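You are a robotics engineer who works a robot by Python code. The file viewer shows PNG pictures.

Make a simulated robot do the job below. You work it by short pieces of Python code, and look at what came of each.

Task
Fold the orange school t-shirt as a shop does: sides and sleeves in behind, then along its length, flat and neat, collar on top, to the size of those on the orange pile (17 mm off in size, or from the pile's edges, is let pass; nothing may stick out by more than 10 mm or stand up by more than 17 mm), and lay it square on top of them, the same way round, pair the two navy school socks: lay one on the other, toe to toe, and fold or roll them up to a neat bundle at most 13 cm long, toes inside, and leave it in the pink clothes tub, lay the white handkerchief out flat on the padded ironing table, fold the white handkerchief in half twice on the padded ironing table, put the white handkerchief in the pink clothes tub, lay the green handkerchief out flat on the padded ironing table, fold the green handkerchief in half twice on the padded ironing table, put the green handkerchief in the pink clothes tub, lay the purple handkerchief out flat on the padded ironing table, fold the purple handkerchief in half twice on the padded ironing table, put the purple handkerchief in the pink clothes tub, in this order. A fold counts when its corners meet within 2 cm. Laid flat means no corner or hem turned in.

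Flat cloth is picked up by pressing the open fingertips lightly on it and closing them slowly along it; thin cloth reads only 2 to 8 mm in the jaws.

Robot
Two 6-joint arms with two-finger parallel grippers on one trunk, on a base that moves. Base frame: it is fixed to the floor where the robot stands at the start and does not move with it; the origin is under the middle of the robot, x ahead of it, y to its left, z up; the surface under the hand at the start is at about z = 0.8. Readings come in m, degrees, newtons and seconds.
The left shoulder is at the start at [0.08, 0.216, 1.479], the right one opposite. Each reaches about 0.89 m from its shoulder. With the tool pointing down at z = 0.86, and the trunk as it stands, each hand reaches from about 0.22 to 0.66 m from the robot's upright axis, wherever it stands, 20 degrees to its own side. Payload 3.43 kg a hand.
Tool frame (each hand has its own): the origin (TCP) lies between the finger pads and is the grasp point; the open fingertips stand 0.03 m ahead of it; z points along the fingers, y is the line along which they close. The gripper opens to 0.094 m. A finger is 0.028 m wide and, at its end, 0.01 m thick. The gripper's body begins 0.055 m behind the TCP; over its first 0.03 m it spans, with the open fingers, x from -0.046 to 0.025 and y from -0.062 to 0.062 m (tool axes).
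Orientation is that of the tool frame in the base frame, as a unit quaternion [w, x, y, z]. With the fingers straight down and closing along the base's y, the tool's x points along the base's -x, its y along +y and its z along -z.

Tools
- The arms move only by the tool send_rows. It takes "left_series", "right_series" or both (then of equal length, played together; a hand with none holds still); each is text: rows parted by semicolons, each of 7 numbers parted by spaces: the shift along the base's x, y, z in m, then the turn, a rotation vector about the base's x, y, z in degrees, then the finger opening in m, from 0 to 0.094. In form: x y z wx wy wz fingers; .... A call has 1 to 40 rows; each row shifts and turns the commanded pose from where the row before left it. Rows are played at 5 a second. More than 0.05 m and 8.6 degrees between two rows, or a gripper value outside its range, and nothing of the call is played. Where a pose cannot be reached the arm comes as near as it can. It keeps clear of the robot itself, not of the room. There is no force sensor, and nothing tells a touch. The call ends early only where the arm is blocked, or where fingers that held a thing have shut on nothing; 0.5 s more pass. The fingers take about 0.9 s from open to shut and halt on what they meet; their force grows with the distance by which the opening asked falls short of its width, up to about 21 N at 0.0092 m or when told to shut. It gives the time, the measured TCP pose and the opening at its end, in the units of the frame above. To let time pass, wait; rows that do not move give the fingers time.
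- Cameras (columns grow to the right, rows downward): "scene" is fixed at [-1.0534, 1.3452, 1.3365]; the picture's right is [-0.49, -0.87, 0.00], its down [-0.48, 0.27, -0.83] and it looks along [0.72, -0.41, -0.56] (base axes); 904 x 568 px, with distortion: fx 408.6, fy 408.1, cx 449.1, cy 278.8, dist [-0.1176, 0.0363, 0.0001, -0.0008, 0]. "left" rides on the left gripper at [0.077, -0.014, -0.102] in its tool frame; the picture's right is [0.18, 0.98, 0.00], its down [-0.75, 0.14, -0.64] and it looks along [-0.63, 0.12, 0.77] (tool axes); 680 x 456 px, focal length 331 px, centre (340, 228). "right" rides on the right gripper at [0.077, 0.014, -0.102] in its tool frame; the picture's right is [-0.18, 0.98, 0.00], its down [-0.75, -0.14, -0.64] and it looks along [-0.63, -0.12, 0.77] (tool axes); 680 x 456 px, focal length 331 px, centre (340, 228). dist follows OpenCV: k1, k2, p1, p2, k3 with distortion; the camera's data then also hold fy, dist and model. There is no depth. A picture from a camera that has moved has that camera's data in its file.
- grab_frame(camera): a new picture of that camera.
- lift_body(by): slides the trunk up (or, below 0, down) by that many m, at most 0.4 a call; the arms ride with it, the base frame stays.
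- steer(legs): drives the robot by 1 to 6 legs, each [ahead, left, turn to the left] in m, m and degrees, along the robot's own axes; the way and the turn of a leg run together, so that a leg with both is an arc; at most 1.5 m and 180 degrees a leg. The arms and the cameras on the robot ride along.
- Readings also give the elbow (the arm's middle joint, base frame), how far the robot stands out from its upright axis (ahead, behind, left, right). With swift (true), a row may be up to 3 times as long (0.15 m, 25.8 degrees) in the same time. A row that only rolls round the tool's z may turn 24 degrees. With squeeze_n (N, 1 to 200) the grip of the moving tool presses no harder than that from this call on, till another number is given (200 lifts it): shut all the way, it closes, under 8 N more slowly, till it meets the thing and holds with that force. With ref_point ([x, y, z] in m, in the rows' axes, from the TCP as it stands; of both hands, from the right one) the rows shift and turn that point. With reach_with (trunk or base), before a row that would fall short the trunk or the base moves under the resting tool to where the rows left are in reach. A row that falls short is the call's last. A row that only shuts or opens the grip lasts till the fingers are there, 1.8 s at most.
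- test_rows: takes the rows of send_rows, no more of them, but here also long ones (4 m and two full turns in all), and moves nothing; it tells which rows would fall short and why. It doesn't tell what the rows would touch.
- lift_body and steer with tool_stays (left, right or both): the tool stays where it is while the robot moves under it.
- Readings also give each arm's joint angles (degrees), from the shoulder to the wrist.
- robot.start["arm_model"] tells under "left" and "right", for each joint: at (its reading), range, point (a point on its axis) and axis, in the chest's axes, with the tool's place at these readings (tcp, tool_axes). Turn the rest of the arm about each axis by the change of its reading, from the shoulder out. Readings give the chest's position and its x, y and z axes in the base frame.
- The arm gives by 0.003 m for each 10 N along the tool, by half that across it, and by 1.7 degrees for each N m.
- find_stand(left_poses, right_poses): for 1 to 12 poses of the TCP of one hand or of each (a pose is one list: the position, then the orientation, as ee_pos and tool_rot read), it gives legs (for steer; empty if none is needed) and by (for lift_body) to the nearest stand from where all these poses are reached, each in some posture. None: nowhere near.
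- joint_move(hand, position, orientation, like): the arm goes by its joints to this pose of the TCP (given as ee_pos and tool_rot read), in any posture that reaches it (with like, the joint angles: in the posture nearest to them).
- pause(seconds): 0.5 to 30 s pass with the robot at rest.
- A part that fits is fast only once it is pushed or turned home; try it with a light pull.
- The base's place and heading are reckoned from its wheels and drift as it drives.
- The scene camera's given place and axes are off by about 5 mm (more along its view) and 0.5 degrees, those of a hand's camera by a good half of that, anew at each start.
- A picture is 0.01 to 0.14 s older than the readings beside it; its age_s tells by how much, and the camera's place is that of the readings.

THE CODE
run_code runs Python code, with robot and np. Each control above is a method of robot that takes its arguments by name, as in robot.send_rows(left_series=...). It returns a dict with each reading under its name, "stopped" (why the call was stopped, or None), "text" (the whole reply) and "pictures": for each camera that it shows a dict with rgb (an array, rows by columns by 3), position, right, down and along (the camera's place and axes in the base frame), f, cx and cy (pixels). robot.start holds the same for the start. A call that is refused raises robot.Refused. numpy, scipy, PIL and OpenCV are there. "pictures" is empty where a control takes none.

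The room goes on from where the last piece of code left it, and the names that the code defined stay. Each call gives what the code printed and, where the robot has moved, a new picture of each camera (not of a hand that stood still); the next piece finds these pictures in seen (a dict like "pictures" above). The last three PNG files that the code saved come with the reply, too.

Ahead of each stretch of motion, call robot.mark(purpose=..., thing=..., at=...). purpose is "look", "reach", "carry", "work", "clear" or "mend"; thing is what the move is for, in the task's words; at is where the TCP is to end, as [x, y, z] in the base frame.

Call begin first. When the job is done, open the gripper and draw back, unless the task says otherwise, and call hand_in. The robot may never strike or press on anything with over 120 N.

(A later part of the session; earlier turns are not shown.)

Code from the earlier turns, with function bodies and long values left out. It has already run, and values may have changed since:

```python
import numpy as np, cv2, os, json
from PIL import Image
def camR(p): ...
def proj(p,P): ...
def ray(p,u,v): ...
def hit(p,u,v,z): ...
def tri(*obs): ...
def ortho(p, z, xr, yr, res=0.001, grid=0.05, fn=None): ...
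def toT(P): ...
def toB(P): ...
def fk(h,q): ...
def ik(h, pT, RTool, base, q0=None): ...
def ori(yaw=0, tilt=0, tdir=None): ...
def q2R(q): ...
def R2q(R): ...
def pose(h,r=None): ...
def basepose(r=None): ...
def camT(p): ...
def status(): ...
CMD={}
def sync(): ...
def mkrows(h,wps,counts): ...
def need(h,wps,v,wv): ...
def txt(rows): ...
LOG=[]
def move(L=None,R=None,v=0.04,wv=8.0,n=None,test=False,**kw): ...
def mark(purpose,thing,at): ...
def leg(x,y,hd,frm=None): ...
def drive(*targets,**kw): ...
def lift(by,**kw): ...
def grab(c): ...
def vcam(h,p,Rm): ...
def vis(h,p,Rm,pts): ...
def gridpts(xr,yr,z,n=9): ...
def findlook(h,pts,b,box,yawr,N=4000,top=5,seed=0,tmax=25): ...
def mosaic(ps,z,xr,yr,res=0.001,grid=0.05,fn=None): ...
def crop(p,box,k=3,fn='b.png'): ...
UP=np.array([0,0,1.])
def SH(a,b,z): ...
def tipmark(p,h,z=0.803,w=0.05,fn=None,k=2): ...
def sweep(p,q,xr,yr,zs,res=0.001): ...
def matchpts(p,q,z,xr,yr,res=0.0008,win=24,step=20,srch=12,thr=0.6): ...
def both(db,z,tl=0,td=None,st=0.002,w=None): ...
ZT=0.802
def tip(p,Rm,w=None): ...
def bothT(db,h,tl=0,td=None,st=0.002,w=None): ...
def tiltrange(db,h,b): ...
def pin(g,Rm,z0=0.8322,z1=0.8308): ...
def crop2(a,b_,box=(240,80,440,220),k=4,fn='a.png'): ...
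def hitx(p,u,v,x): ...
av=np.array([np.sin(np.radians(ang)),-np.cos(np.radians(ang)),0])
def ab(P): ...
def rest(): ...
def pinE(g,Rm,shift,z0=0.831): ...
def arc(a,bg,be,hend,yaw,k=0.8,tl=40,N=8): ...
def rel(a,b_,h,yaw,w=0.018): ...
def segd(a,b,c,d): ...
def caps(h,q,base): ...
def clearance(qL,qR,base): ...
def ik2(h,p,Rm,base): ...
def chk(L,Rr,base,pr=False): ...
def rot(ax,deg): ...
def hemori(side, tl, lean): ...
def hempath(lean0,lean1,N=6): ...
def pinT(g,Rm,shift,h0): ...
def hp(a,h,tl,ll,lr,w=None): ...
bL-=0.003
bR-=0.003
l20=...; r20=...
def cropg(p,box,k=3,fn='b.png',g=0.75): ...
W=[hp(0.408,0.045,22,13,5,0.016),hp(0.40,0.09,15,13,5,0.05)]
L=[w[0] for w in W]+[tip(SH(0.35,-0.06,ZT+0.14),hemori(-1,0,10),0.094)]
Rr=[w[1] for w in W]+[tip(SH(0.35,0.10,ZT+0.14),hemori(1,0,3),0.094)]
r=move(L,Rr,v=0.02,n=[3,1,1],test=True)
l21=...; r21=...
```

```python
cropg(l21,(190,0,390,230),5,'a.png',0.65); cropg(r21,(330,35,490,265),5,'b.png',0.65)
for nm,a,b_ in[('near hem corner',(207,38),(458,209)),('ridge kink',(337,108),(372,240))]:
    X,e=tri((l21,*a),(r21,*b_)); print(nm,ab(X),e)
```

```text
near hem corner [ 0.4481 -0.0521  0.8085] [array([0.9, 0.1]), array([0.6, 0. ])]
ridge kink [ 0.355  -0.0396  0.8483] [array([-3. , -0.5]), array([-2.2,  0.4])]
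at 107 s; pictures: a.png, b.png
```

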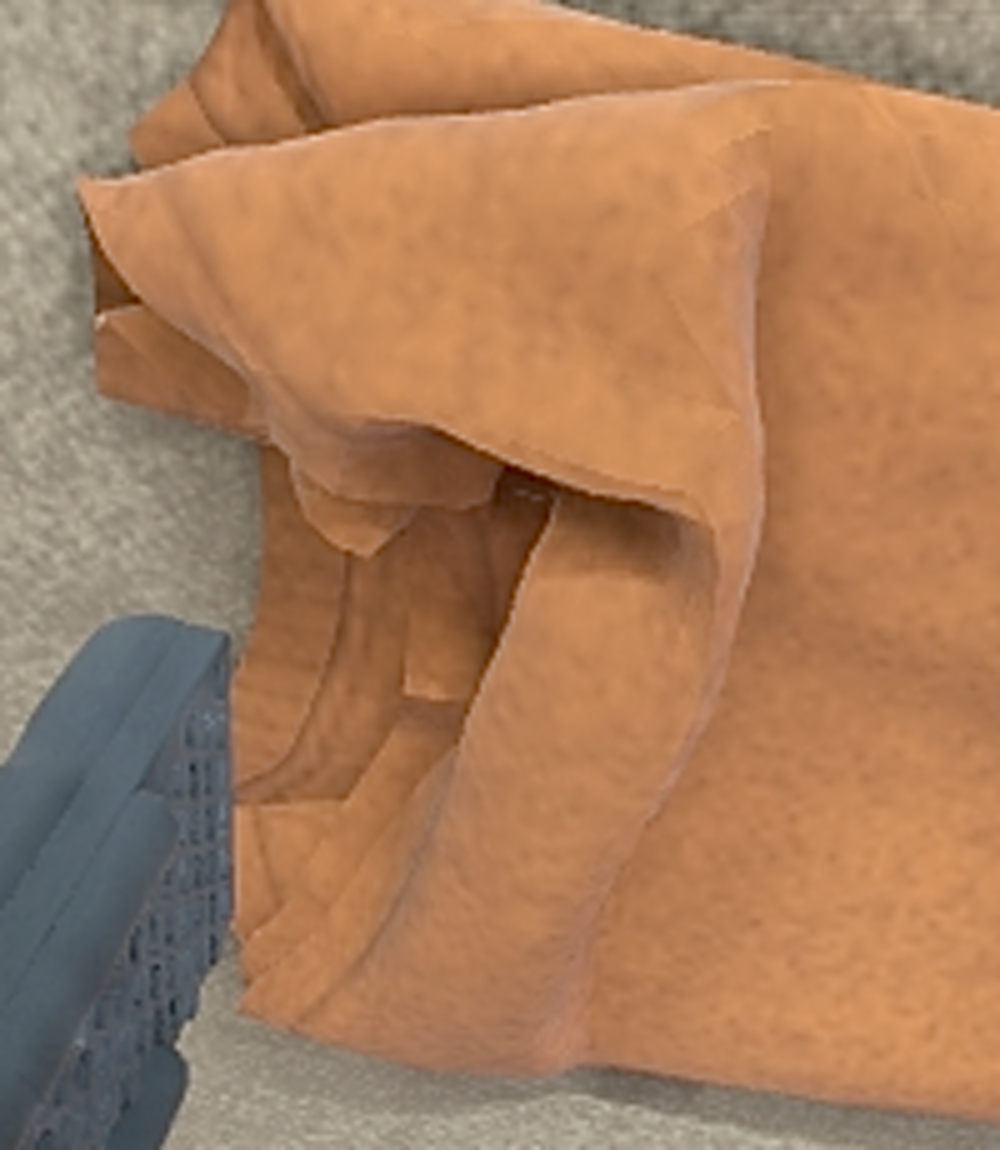

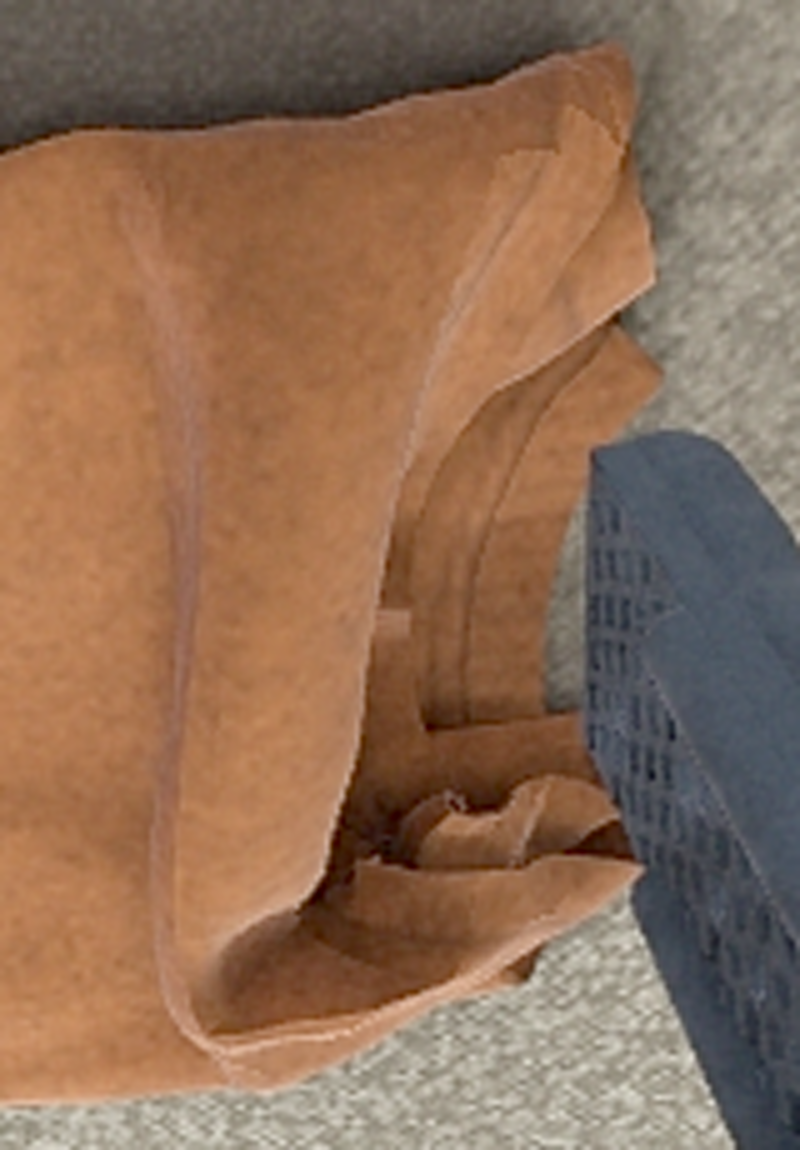

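```python
def sync():
    for h in('left','right'):
        p,Rm,w=pose(h); CMD[h]=(p,Rm,CMD[h][2])
sync()
L=[tip(SH(0.432,-0.055,ZT+0.075),hemori(-1,0,8),0.05)];Rr=[tip(SH(0.42,0.10,ZT+0.075),hemori(1,0,3),0.05)]
print(chk(L,Rr,basepose()),chk([tip(SH(0.432,-0.055,ZT+0.01),hemori(-1,0,8))],[tip(SH(0.42,0.10,ZT+0.0),hemori(1,0,3))],basepose()))
mark('mend','orange school t-shirt',SH(0.42,0.10,0.835))
move(L,Rr,v=0.03); status()
l22=grab('left'); r22=grab('right')
Image.fromarray(np.hstack([tipmark(l22,'left',0.815,0.05,k=3)[:800,600:1450],tipmark(r22,'right',0.81,0.05,k=3)[:800,600:1450]])).save('a.png')
```

```text
[(0, 0, 3)] [(0, 0, 6)]
left at [0.6021 0.2072 0.9063] err mm [ 0.3  0.3 -0.4] deg 0.2 w 0.0501
right at [0.7594 0.2422 0.907 ] err mm [0.3 0.2 0. ] deg 0.3 w 0.0499
left [0.6021 0.2072 0.9063] z-axis [ 0.138  0.021 -0.99 ] yaw 8.5 w 0.0501 q [-46.6, 25.9, 0.0, 76.3, -1.5, -94.3, 10.6]
right [0.7594 0.2422 0.907 ] z-axis [-0.055 -0.008 -0.998] yaw -171.5 w 0.0499 q [5.2, 28.0, 0.0, 73.3, 1.7, -104.0, -149.0]
base [ 0.1581  0.0135 44.3     1.3885] t 108.7 stopped None
at 109 s; pictures: scene, right, left, a.png
```

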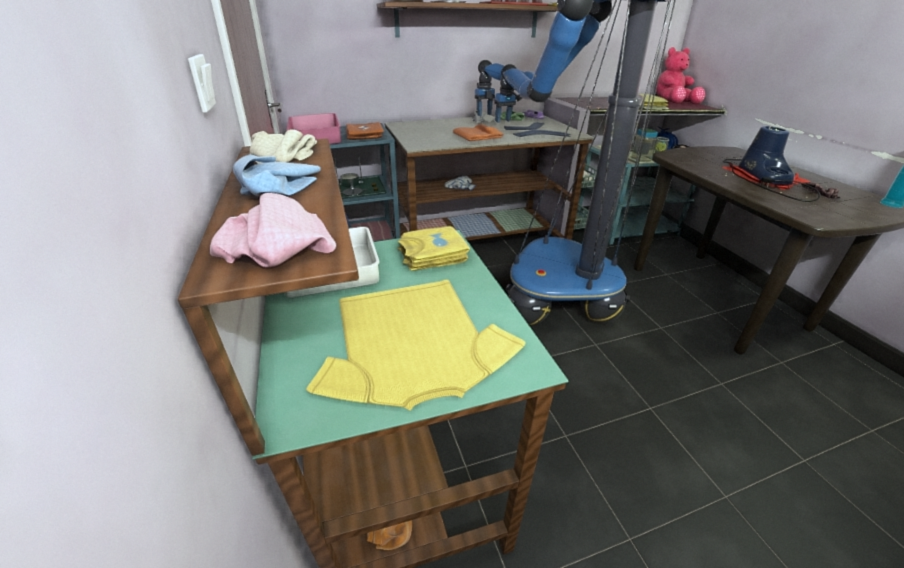

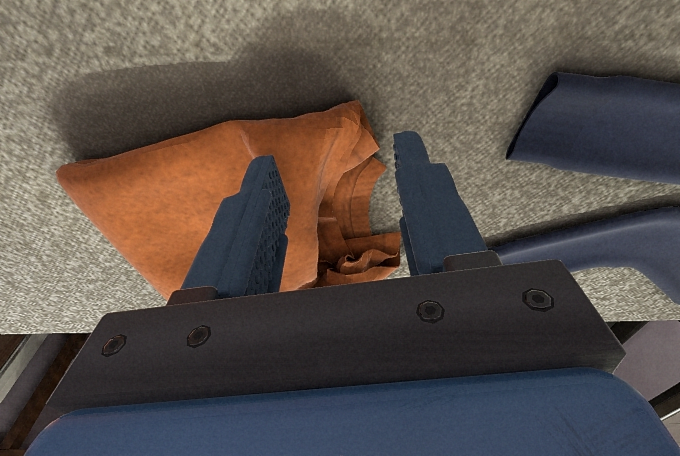

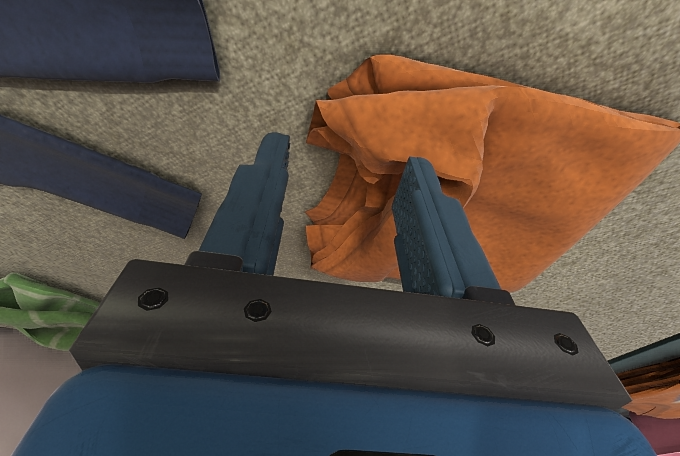

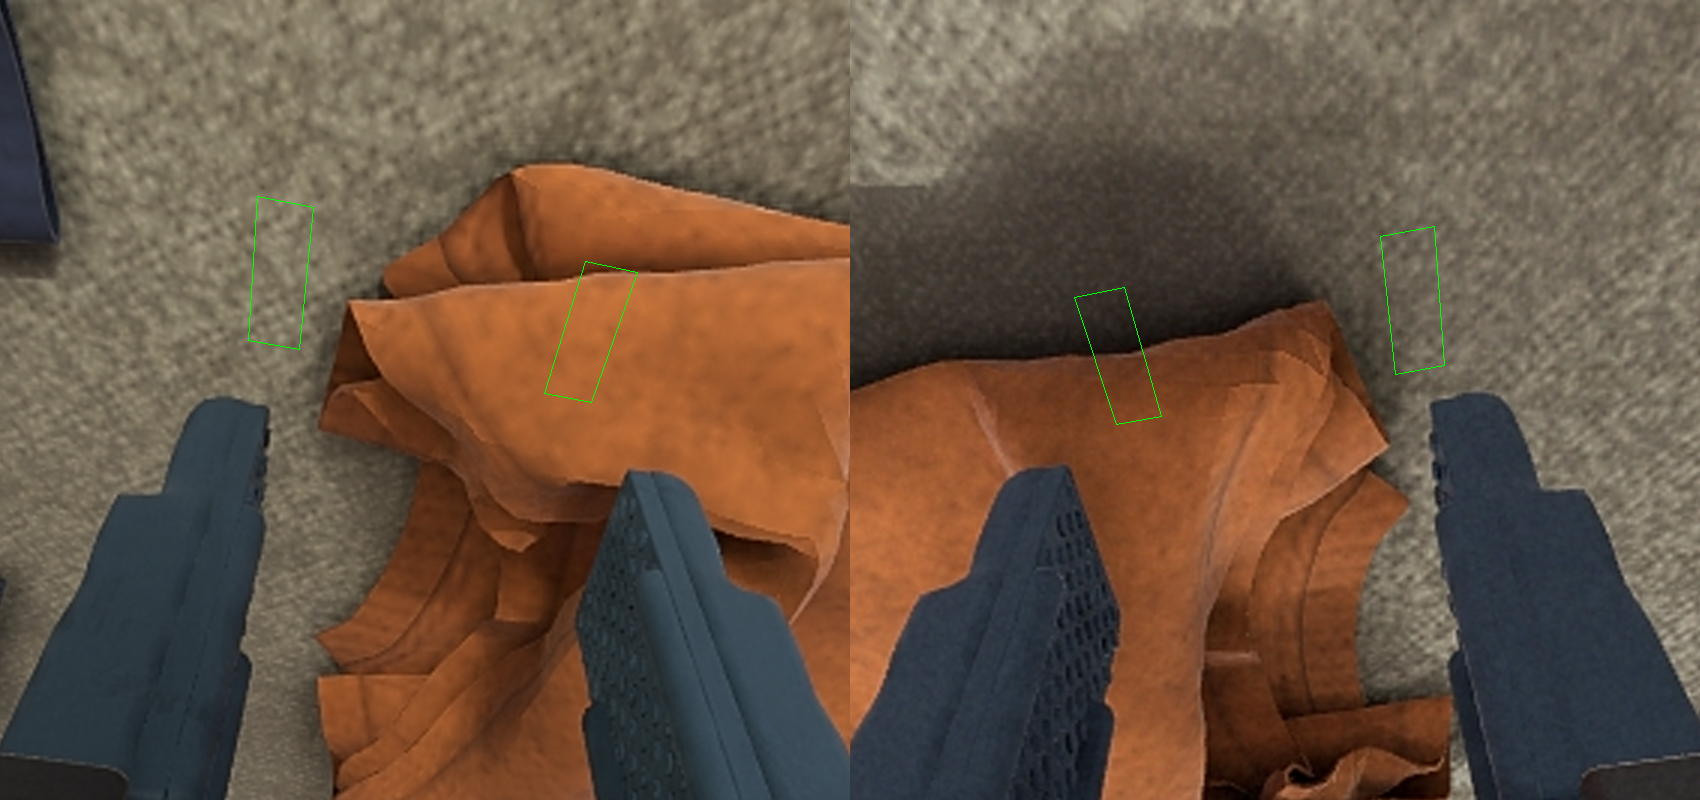

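```python
def T3(ps,uvs):
    X,e=tri(*[(p,*uv) for p,uv in zip(ps,uvs)]); return ab(X),np.abs(e).max()
Ls=(l22,l21,l20); Rs=(r22,r21,r20)
print('near corner',T3(Ls,[(317,100.5),(206,37),(226,168)]))
print('near flap',T3(Ls,[(307,143),(209.5,78),(225,207)]))
print('near neck',T3(Ls,[(328,94),(216.5,28),(236,154)]))
print('near inner',T3(Ls[:2],[(373,183.5),(264,111)]))
print('far corner',T3(Rs,[(358,101),(454,44),(409,96)]))
print('far flap',T3(Rs,[(379.5,148),(461,90),(435,166)]))
print('far neck',T3(Rs,[(386,168),(462.5,110),(441,189)]))
print('far neck L',T3(Ls[:1]+Ls[2:],[(306,212),(244,264)]))
cropg(r22,(290,85,420,295),5,'a.png',0.65)
```

```text
near corner (array([ 0.4488, -0.0529,  0.808 ]), np.float64(1.4))
near flap (array([ 0.4515, -0.0208,  0.8046]), np.float64(1.3))
near neck (array([ 0.4429, -0.0569,  0.8032]), np.float64(1.8))
near inner (array([ 0.4052, -0.0171,  0.8314]), np.float64(0.1))
far corner (array([0.4338, 0.1069, 0.8124]), np.float64(2.3))
far flap (array([0.4432, 0.0696, 0.8058]), np.float64(1.9))
far neck (array([0.4462, 0.0514, 0.8022]), np.float64(1.5))
far neck L (array([0.4444, 0.0465, 0.803 ]), np.float64(0.5))
at 109 s; pictures: a.png
```

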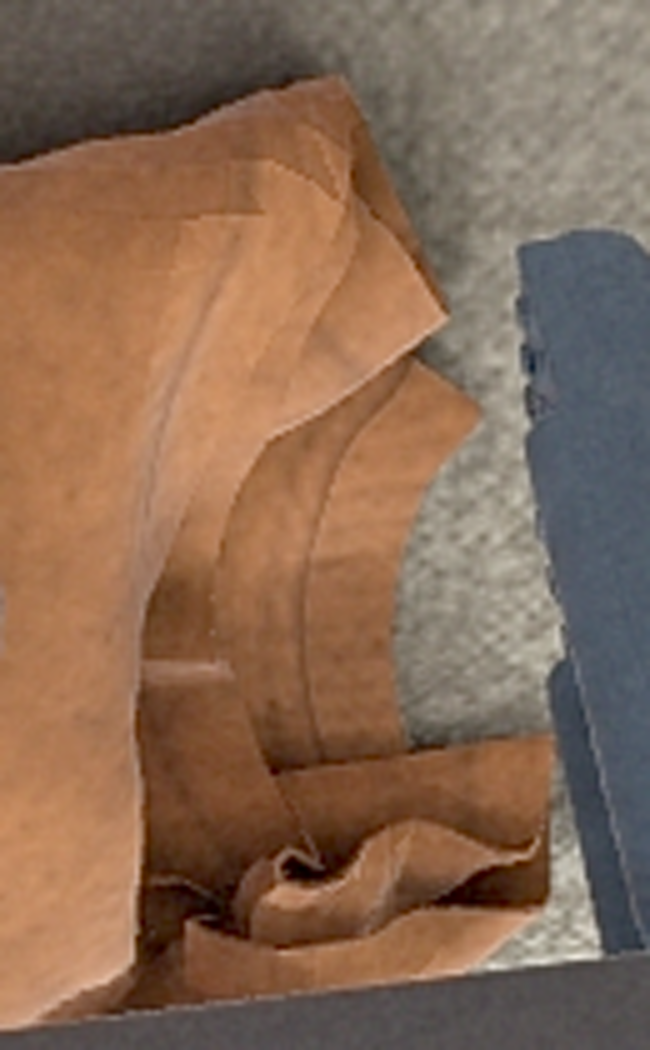

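```python
b=basepose()
for ll,lr in((10,3),(14,5),(16,8),(20,8)):
    L=[tip(SH(0.447,-0.032,ZT+0.003),hemori(-1,0,ll)),tip(SH(0.434,-0.032,ZT+0.003),hemori(-1,0,ll))];Rr=[tip(SH(0.438,0.09,ZT+0.003),hemori(1,0,lr)),tip(SH(0.424,0.09,ZT+0.003),hemori(1,0,lr))]
    print(ll,lr,chk(L,Rr,b)); move(L,Rr,v=0.02,test=True)
```

```text
10 3 [(0, 0, -6), (0, 0, -3)]
5 rows: every row is in reach
14 5 [(0, 0, 6), (0, 0, 10)]
5 rows: every row is in reach
16 8 [(0, 0, 16), (0, 0, 21)]
5 rows: every row is in reach
20 8 [(0, 0, 26), (0, 0, 30)]
5 rows: every row is in reach
at 109 s; pictures: scene
```

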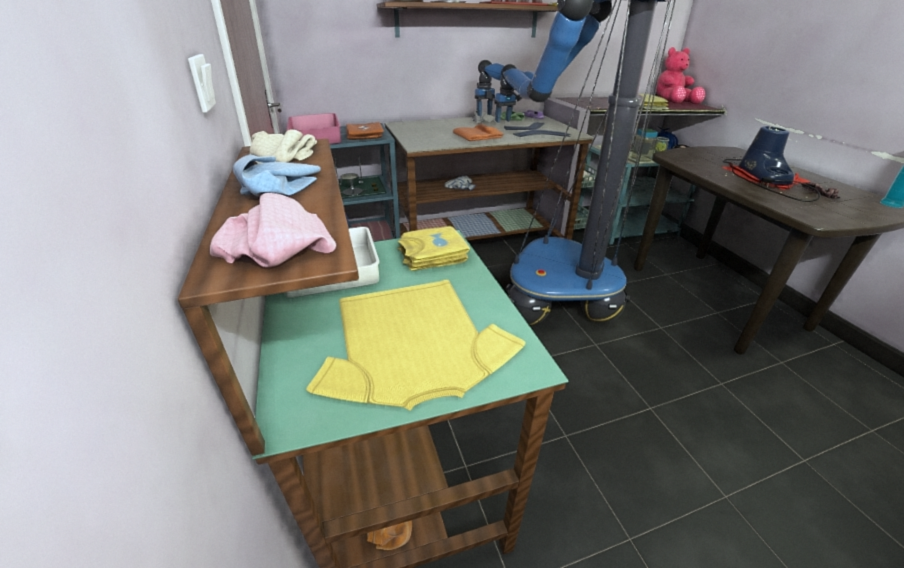

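```python
def pinT(g,Rm,shift,h0,w): return [tip(g+(ZT+0.03)*UP,Rm,w),tip(g+(ZT+h0)*UP,Rm),tip(g+shift+(ZT+h0)*UP,Rm,0.0),(None,None,0.0)]
L=pinT(SH(0.446,-0.030,0),hemori(-1,3,12),-0.013*av,0.0035,0.034); Rr=pinT(SH(0.434,0.091,0),hemori(1,3,5),-0.014*av,0.0012,0.034)
print(chk(L[:3],Rr[:3],basepose()))
r=move(L,Rr,v=0.015,n=[1,2,6,1],test=True)
if 'every row' in r['text']:
    move(L,Rr,v=0.015,n=[1,2,6,1]); status()
    l23=grab('left'); r23=grab('right'); crop2(l23,r23,(240,60,460,260),3.6)
```

```text
[(0, 0, -7), (0, 0, -5), (0, 0, -1)]
13 rows: every row is in reach
left at [0.6247 0.2064 0.837 ] err mm [-0.2 -1.4  2.2] deg 0.6 w 0.0026
right at [0.752  0.2385 0.8359] err mm [ 0.5 -0.8  2.9] deg 0.3 w 0.0034
left [0.6247 0.2064 0.837 ] z-axis [ 0.208  0.08  -0.975] yaw 8.2 w 0.0026 q [-47.9, 28.1, 0.0, 59.6, -5.3, -76.1, 12.3]
right [0.752  0.2385 0.8359] z-axis [-0.091  0.042 -0.995] yaw -171.9 w 0.0034 q [6.3, 27.0, 0.0, 61.9, 5.0, -91.6, -150.2]
base [ 0.1572  0.012  44.3     1.3886] t 111.6 stopped None
at 112 s; pictures: scene, right, left, a.png
```

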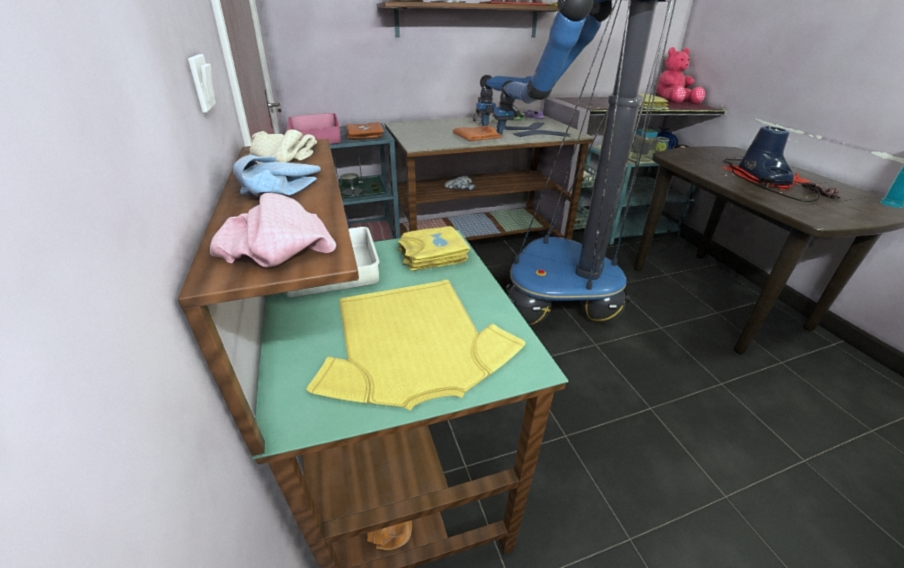

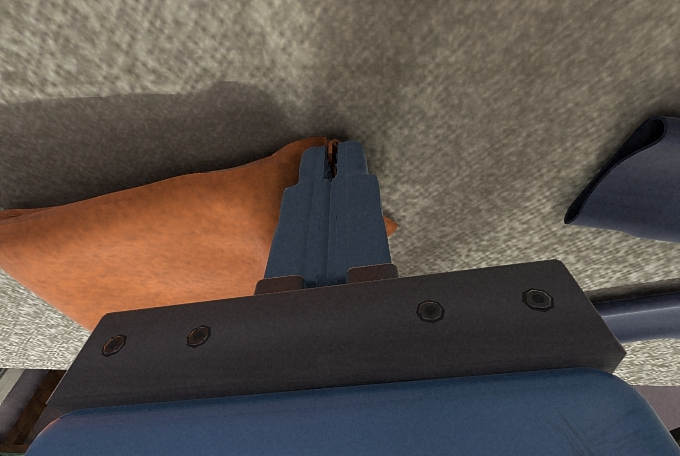

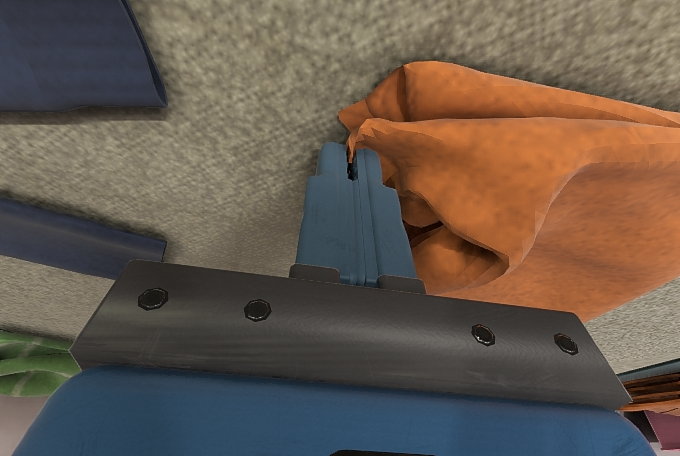

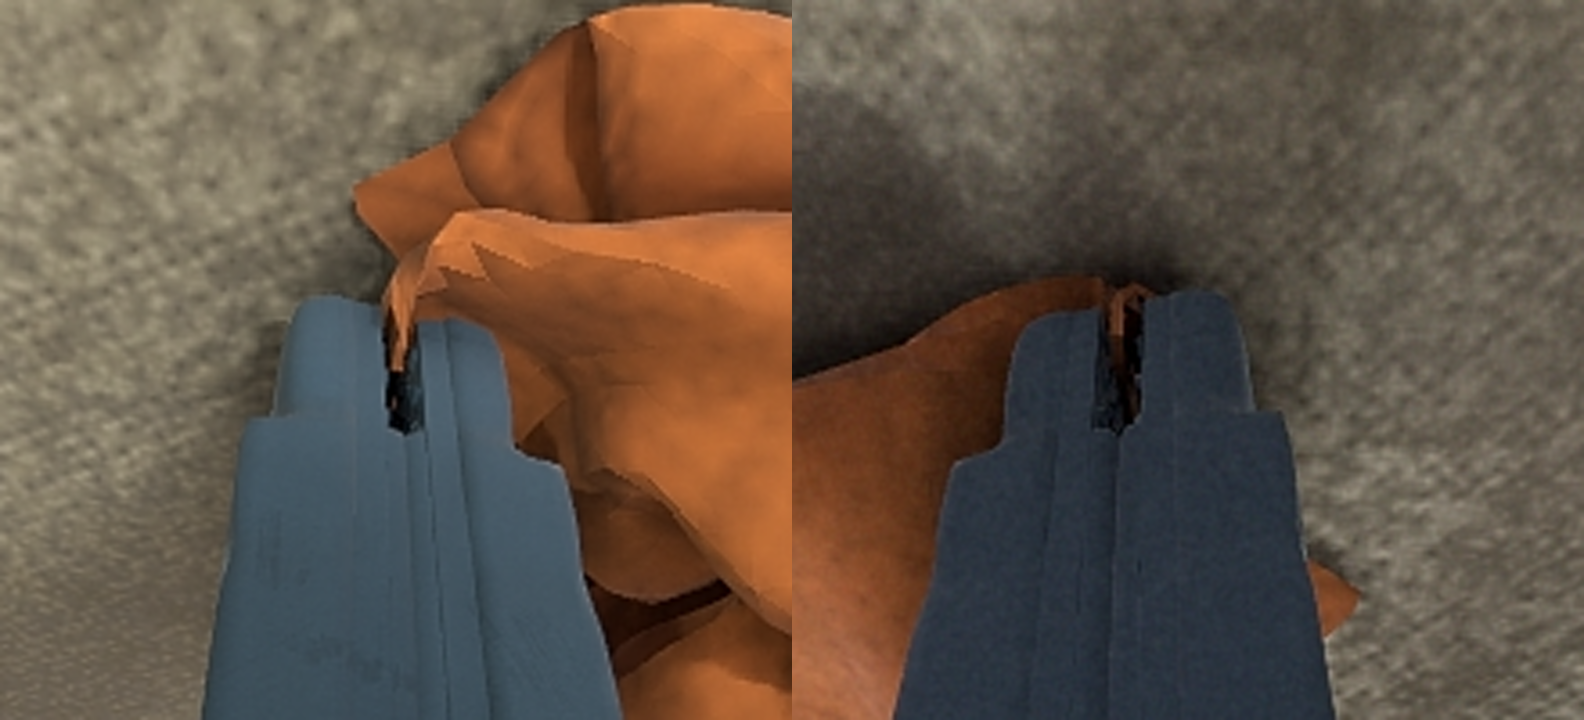

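```python
def hq(a,h,bl,br,tl,ll,lr,w=None,dh=0,da=0):
    return tip(SH(a+da,bl,ZT+h+dh),hemori(-1,tl,ll),w),tip(SH(a,br,ZT+h),hemori(1,tl,lr),w)
W=[hq(0.41,0.05,-0.045,0.095,3,11,4,da=0.006),hq(0.385,0.10,-0.075,0.105,3,8,2,da=0.003)]
L=[w[0] for w in W];Rr=[w[1] for w in W]
move(L,Rr,v=0.018); status()
l24=grab('left'); r24=grab('right'); s4=grab('scene'); crop(s4,(435,85,525,155),10,'a.png')
```

```text
left at [0.5755 0.2468 0.9315] err mm [-0.4  0.7 -0.2] deg 0.3 w 0.0024
right at [0.7591 0.2768 0.9316] err mm [ 0.3  1.  -0.3] deg 0.3 w 0.0034
left [0.5755 0.2468 0.9315] z-axis [ 0.131  0.069 -0.989] yaw 8.5 w 0.0024 q [-43.2, 22.2, 0.0, 86.6, -3.9, -101.2, 6.2]
right [0.7591 0.2768 0.9316] z-axis [-0.046  0.051 -0.998] yaw -171.7 w 0.0034 q [3.2, 30.7, 0.0, 73.3, 4.1, -103.9, -146.3]
base [ 0.1584  0.0134 44.3     1.3885] t 113.5 stopped None
at 114 s; pictures: scene, right, left, a.png
```

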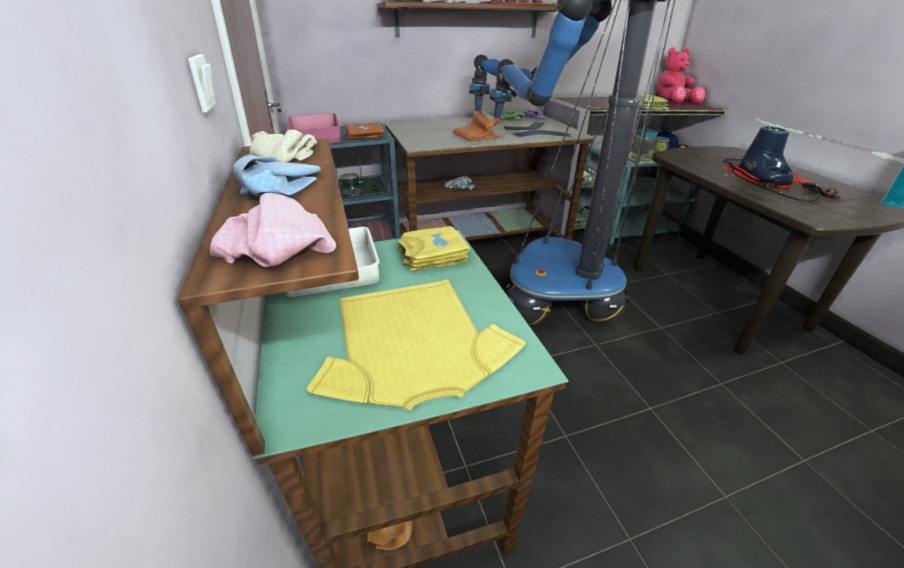

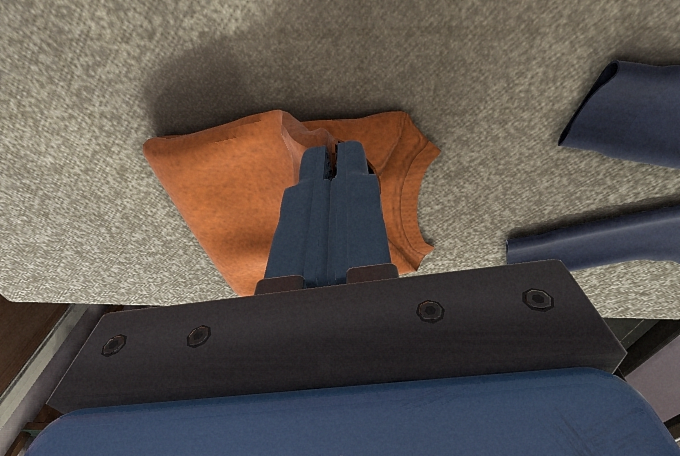

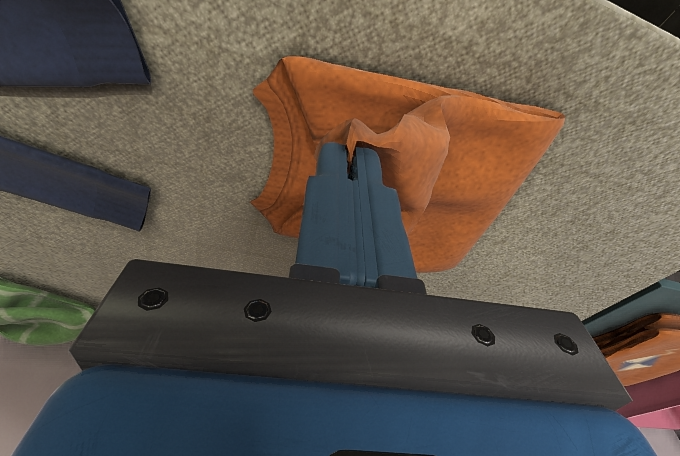

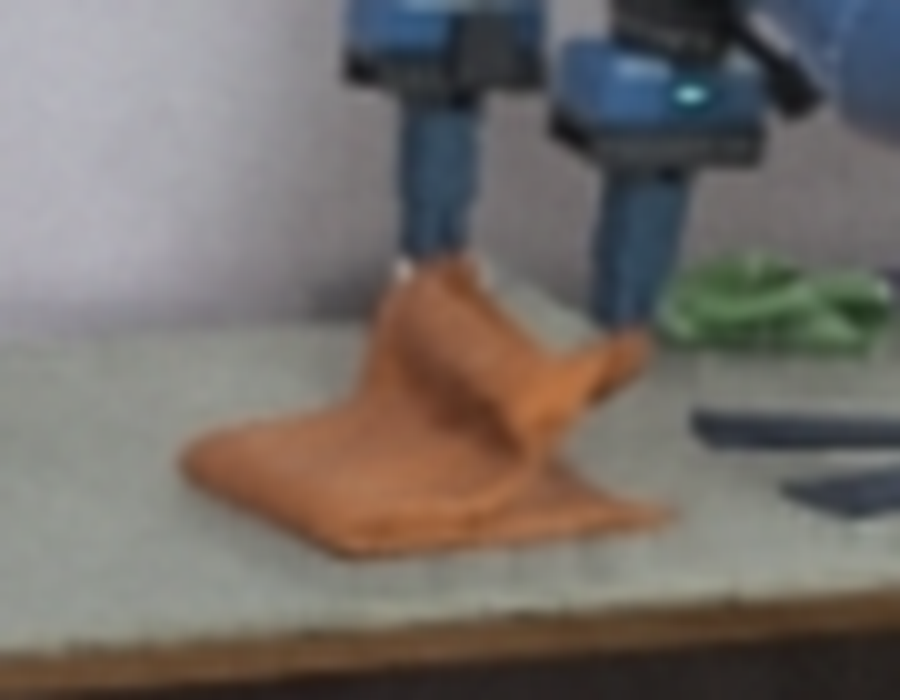

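```python
W=[hq(0.36,0.14,-0.105,0.112,0,6,0),hq(0.345,0.165,-0.13,0.115,0,6,-2)]
L=[w[0] for w in W];Rr=[w[1] for w in W]
print(chk(L,Rr,basepose(),1))
move(L,Rr,v=0.018); status()
l24=grab('left'); r24=grab('right'); s4=grab('scene'); crop(s4,(435,85,525,155),10,'a.png')
```

```text
[ -39.   20.    0.   97.   -0. -112.    3.] [  -0.   35.    0.   73.   -0. -108. -144.] (0, 0, 51)
[ -37.   17.    0.  106.   -0. -115.    1.] [  -2.   37.    0.   74.   -1. -109. -143.] (8, 0, 58)
[(0, 0, 51), (8, 0, 58)]
left at [0.5259 0.2802 0.9876] err mm [ 9.8 -2.2 -9.2] deg 0.4 w 0.0024
right at [0.76   0.3187 0.997 ] err mm [-0.6  0.7  0. ] deg 0.7 w 0.0034
left [0.5259 0.2802 0.9876] z-axis [ 0.111  0.014 -0.994] yaw 8.3 w 0.0024 q [-37.4, 18.7, 0.0, 102.8, 0.0, -115.0, 1.3]
right [0.76   0.3187 0.997 ] z-axis [ 0.024  0.004 -1.   ] yaw -172.0 w 0.0034 q [-1.7, 37.5, 0.0, 73.5, -0.9, -109.7, -142.4]
base [ 0.1584  0.0136 44.3     1.3885] t 115.4 stopped None
at 116 s; pictures: scene, right, left, a.png
```

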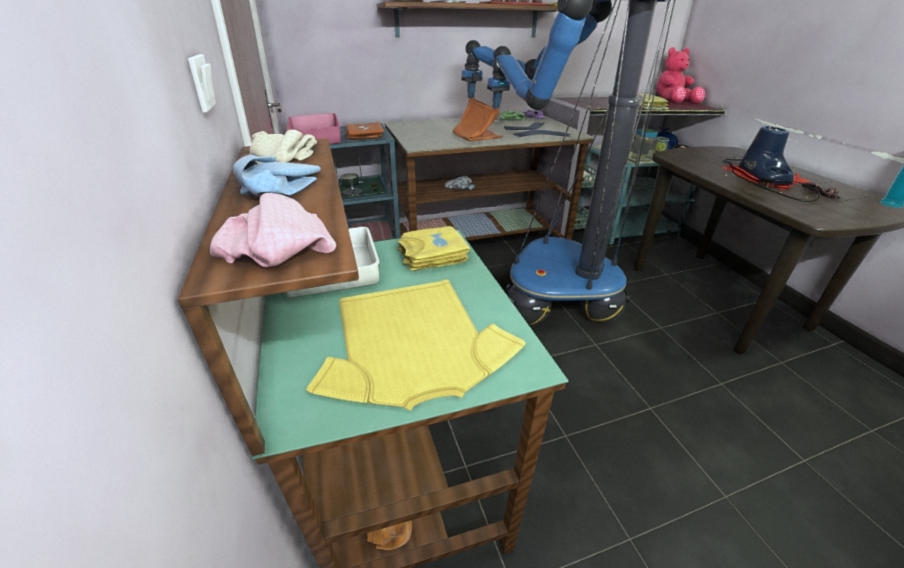

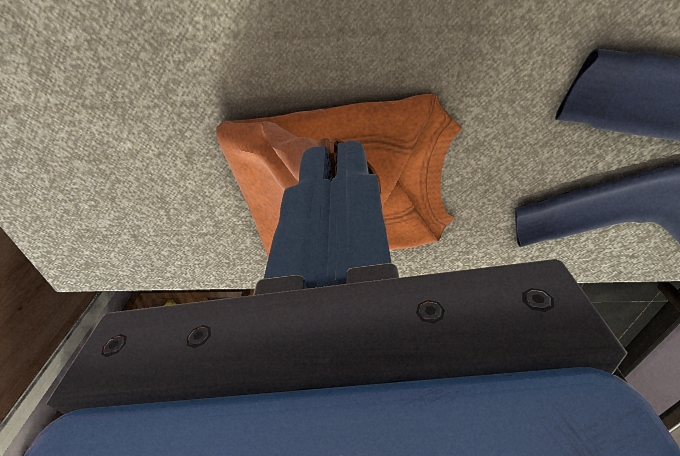

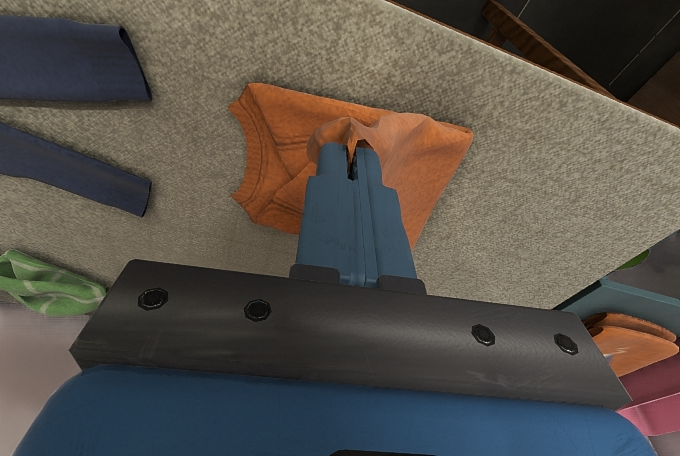

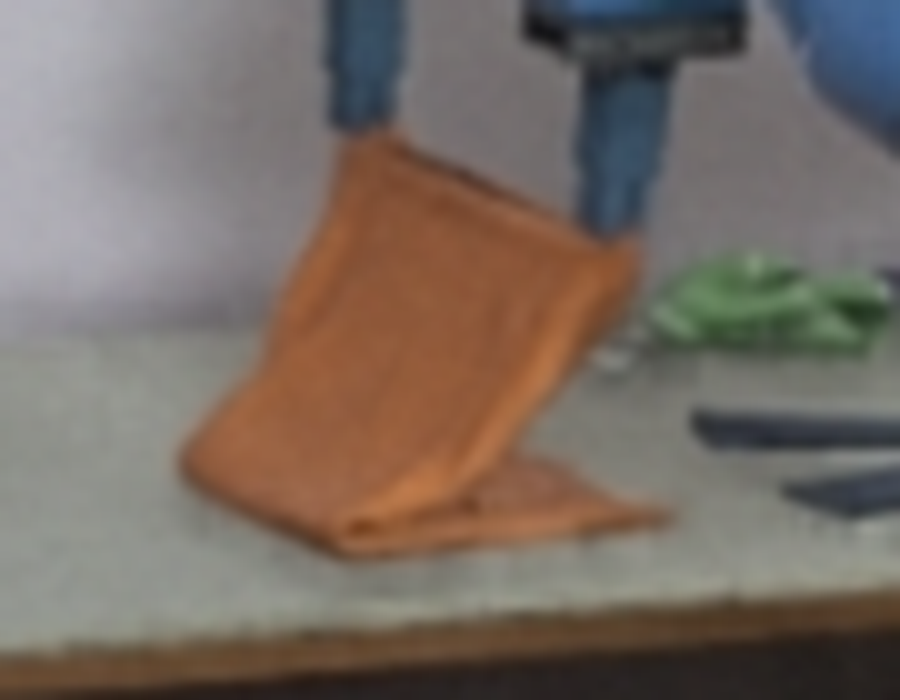

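```python
sync(); b=basepose(); D=-0.25
drive((b[0]+D*av[0],b[1]+D*av[1],b[2]))
print(ab(pose('left')[0]),ab(pose('right')[0]))
W=[hq(0.055,0.11,-0.12,0.112,-8,6,0),hq(0.03,0.06,-0.115,0.112,-14,6,0),hq(0.022,0.022,-0.112,0.112,-16,6,0,dh=0.012)]
L=[w[0] for w in W];Rr=[w[1] for w in W]
print(chk(L,Rr,basepose(),1))
r=move(L,Rr,v=0.018,test=True)
```

```text
left [0.4879 0.5285 0.9873] z-axis [ 0.111  0.012 -0.994] yaw 8.4 w 0.0024 q [-37.3, 18.7, 0.0, 102.8, 0.0, -115.0, 1.3]
right [0.7216 0.5674 0.9962] z-axis [ 0.026  0.005 -1.   ] yaw -171.8 w 0.0034 q [-1.7, 37.4, 0.0, 73.4, -0.9, -109.7, -142.4]
base [ 0.1207  0.2617 44.2     1.3885] t 118.4 stopped None
[ 0.0974 -0.1255  0.9873] [0.0927 0.1114 0.9962]
[ -28.   17.    0.   96.    9. -108.   -5.] [  -7.   47.    0.   45.   -6.  -97. -138.] (0, 0, 87)
[ -22.   18.    0.   85.   15. -100.  -10.] [ -10.   59.    0.   12.  -10.  -77. -132.] (0, 17, 107)
[-20.  19.   0.  79.  17. -96. -13.] [ -11.   56.    0.   12.  -11.  -72. -130.] (0, 36, 105)
[(0, 0, 87), (0, 17, 107), (0, 36, 105)]
11 rows: right hand would fall short: row 7, 8, 9, 10, 11 (row 7: the arm is stretched; short by 0.013 m and 1.0 degrees; the last pose is in reach with the trunk moved by -0.15 m; with reach_with the robot looks for a place from which the rows are in reach)
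at 118 s; pictures: scene, right, left
```

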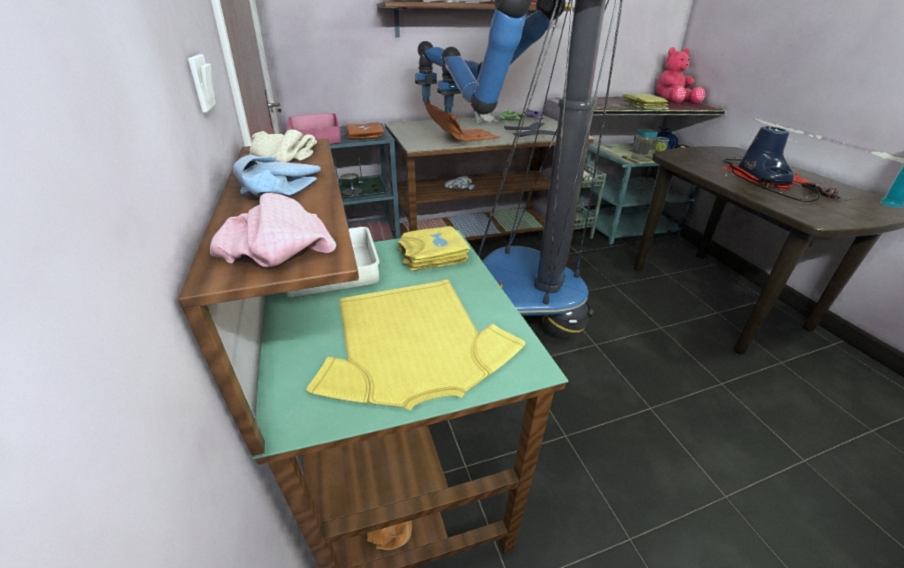

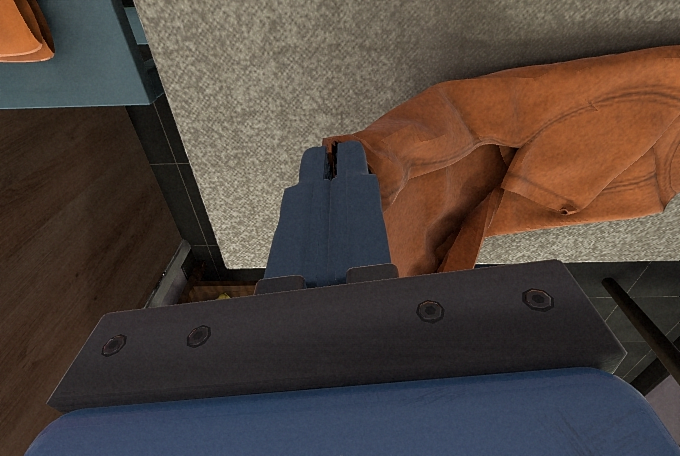

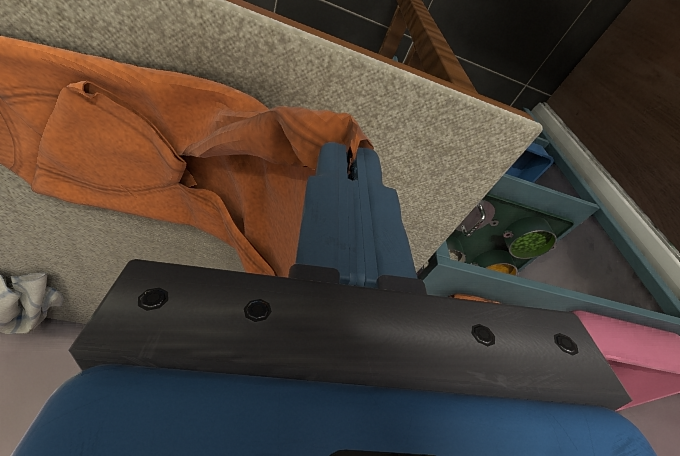

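```python
def hq2(a,h,bl,br,tlL,tlR,ll,lr,w=None,dh=0,da=0):
    return tip(SH(a+da,bl,ZT+h+dh),hemori(-1,tlL,ll),w),tip(SH(a,br,ZT+h),hemori(1,tlR,lr),w)
W=[hq2(0.052,0.11,-0.12,0.112,-8,0,6,-4),hq2(0.026,0.06,-0.115,0.112,-14,0,6,-7),hq2(0.018,0.02,-0.112,0.112,-16,0,6,-9,dh=0.012)]
L=[w[0] for w in W];Rr=[w[1] for w in W]
print(chk(L,Rr,basepose()))
r=move(L,Rr,v=0.018,test=True)
if 'every row' in r['text']:
    move(L,Rr,v=0.018); status()
    l25=grab('left'); r25=grab('right'); s4=grab('scene'); crop(s4,(400,95,510,155),10,'a.png')
```

```text
[(0, 0, 91), (0, 0, 108), (0, 0, 109)]
11 rows: every row is in reach
left at [0.4861 0.6151 0.8629] err mm [ 0.6 -1.6  0.2] deg 0.5 w 0.0024
right at [0.7068 0.6394 0.8517] err mm [ 0.  -1.3  0.1] deg 0.2 w 0.0034
left [0.4861 0.6151 0.8629] z-axis [ 0.14  -0.249 -0.958] yaw 8.5 w 0.0024 q [-19.9, 19.0, 0.0, 77.9, 16.7, -95.3, -13.5]
right [0.7068 0.6394 0.8517] z-axis [ 0.152  0.022 -0.988] yaw -171.6 w 0.0034 q [-9.3, 45.7, 0.0, 31.4, -6.6, -71.0, -132.9]
base [ 0.121   0.2603 44.2     1.3885] t 121.0 stopped None
at 121 s; pictures: scene, right, left, a.png
```

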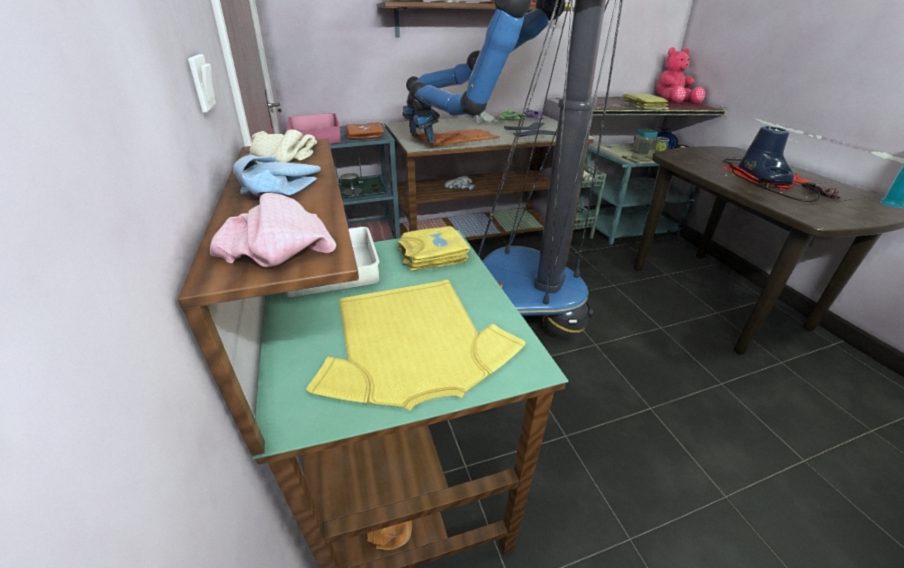

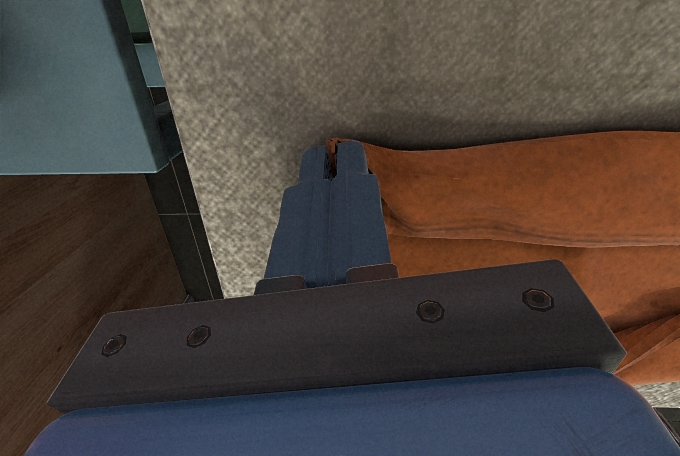

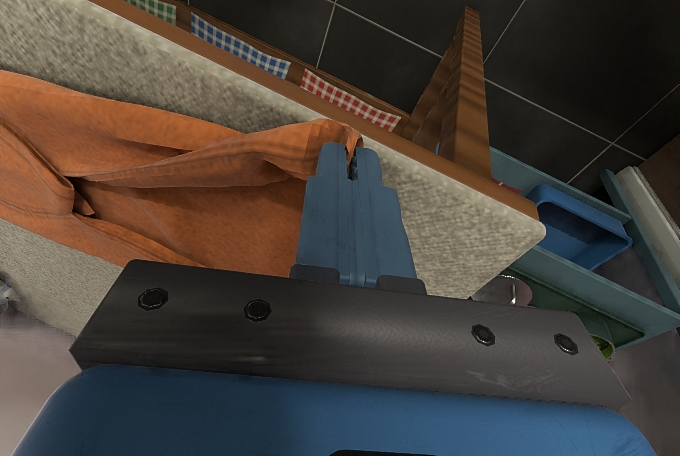

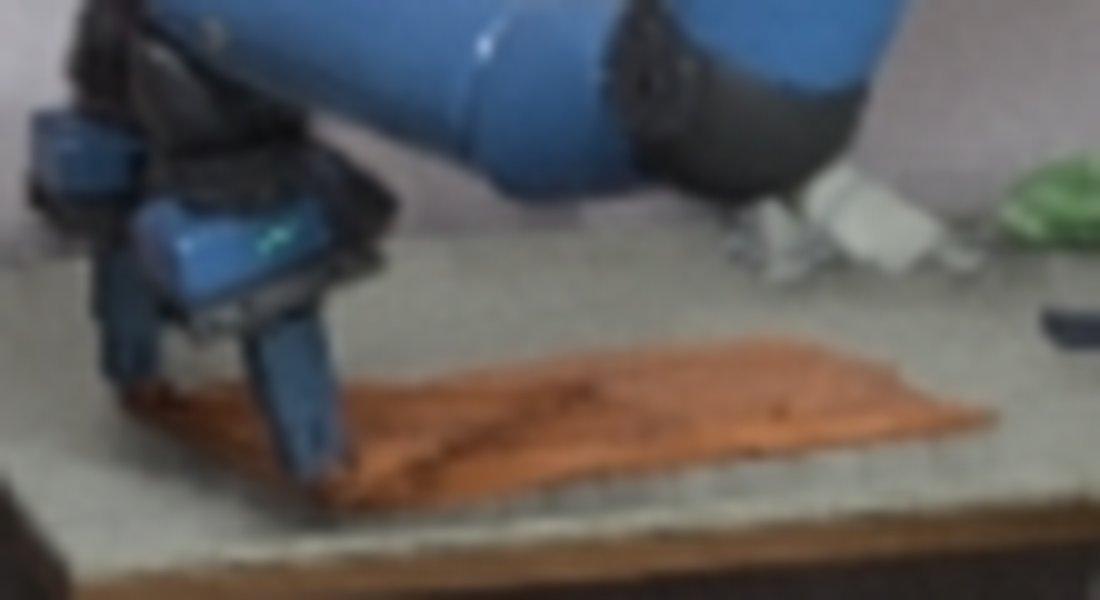

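```python
def LT(a,b_,h,tl,ll,w=None): return tip(SH(a,b_,ZT+h),hemori(-1,tl,ll),w)
def RT_(a,b_,h,tl,lr,w=None): return tip(SH(a,b_,ZT+h),hemori(1,tl,lr),w)
L=[LT(0.018,-0.09,0.05,-14,6),LT(0.016,-0.055,0.045,-14,8),LT(0.014,-0.025,0.02,-14,12),LT(0.014,-0.025,0.02,-14,12,0.016),LT(0.005,-0.03,0.045,-12,12,0.03),LT(0.02,-0.07,0.11,0,6,0.06)]
Rr=[RT_(0.018,0.112,0.02,0,-9),RT_(0.018,0.112,0.02,0,-9),RT_(0.018,0.112,0.02,0,-9),RT_(0.018,0.112,0.02,0,-9,0.016),RT_(0.018,0.112,0.045,0,-8,0.03),RT_(0.03,0.10,0.11,0,-4,0.06)]
print(chk(L,Rr,basepose()))
r=move(L,Rr,v=0.018,test=True)
```

```text
[(0, 0, 84), (0, 0, 65), (0, 0, 48), (0, 0, 48), (0, 0, 55), (0, 0, 43)]
15 rows: every row is in reach
at 121 s; pictures: scene
```

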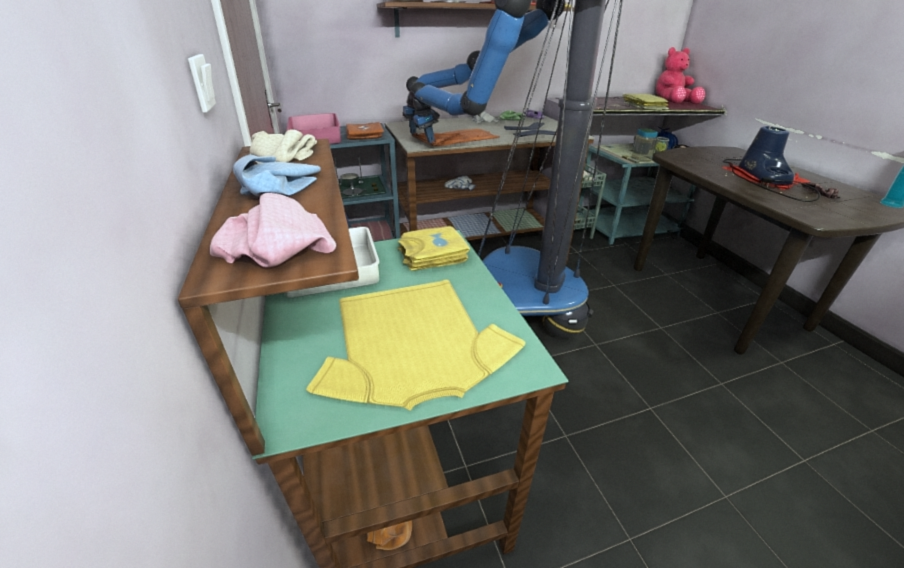

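```python
move(L[:3],Rr[:3],v=0.018); status()
l26=grab('left'); r26=grab('right')
mosaic([l26],0.81,(0.47,0.75),(0.35,0.68),0.0004,0.02,'a.png');
```

```text
left at [0.5683 0.6308 0.8508] err mm [ 0.2 -0.9  0.3] deg 0.2 w 0.0024
right at [0.7074 0.6401 0.8516] err mm [ 0.7 -0.5 -0. ] deg 0.2 w 0.0034
left [0.5683 0.6308 0.8508] z-axis [ 0.238 -0.205 -0.95 ] yaw 8.5 w 0.0024 q [-22.1, 30.6, 0.0, 57.0, 16.4, -79.5, -14.2]
right [0.7074 0.6401 0.8516] z-axis [ 0.152  0.022 -0.988] yaw -171.6 w 0.0034 q [-9.4, 46.1, 0.0, 30.5, -6.7, -70.4, -132.8]
base [ 0.1209  0.2599 44.2     1.3885] t 123.4 stopped None
at 123 s; pictures: scene, left, a.png
```

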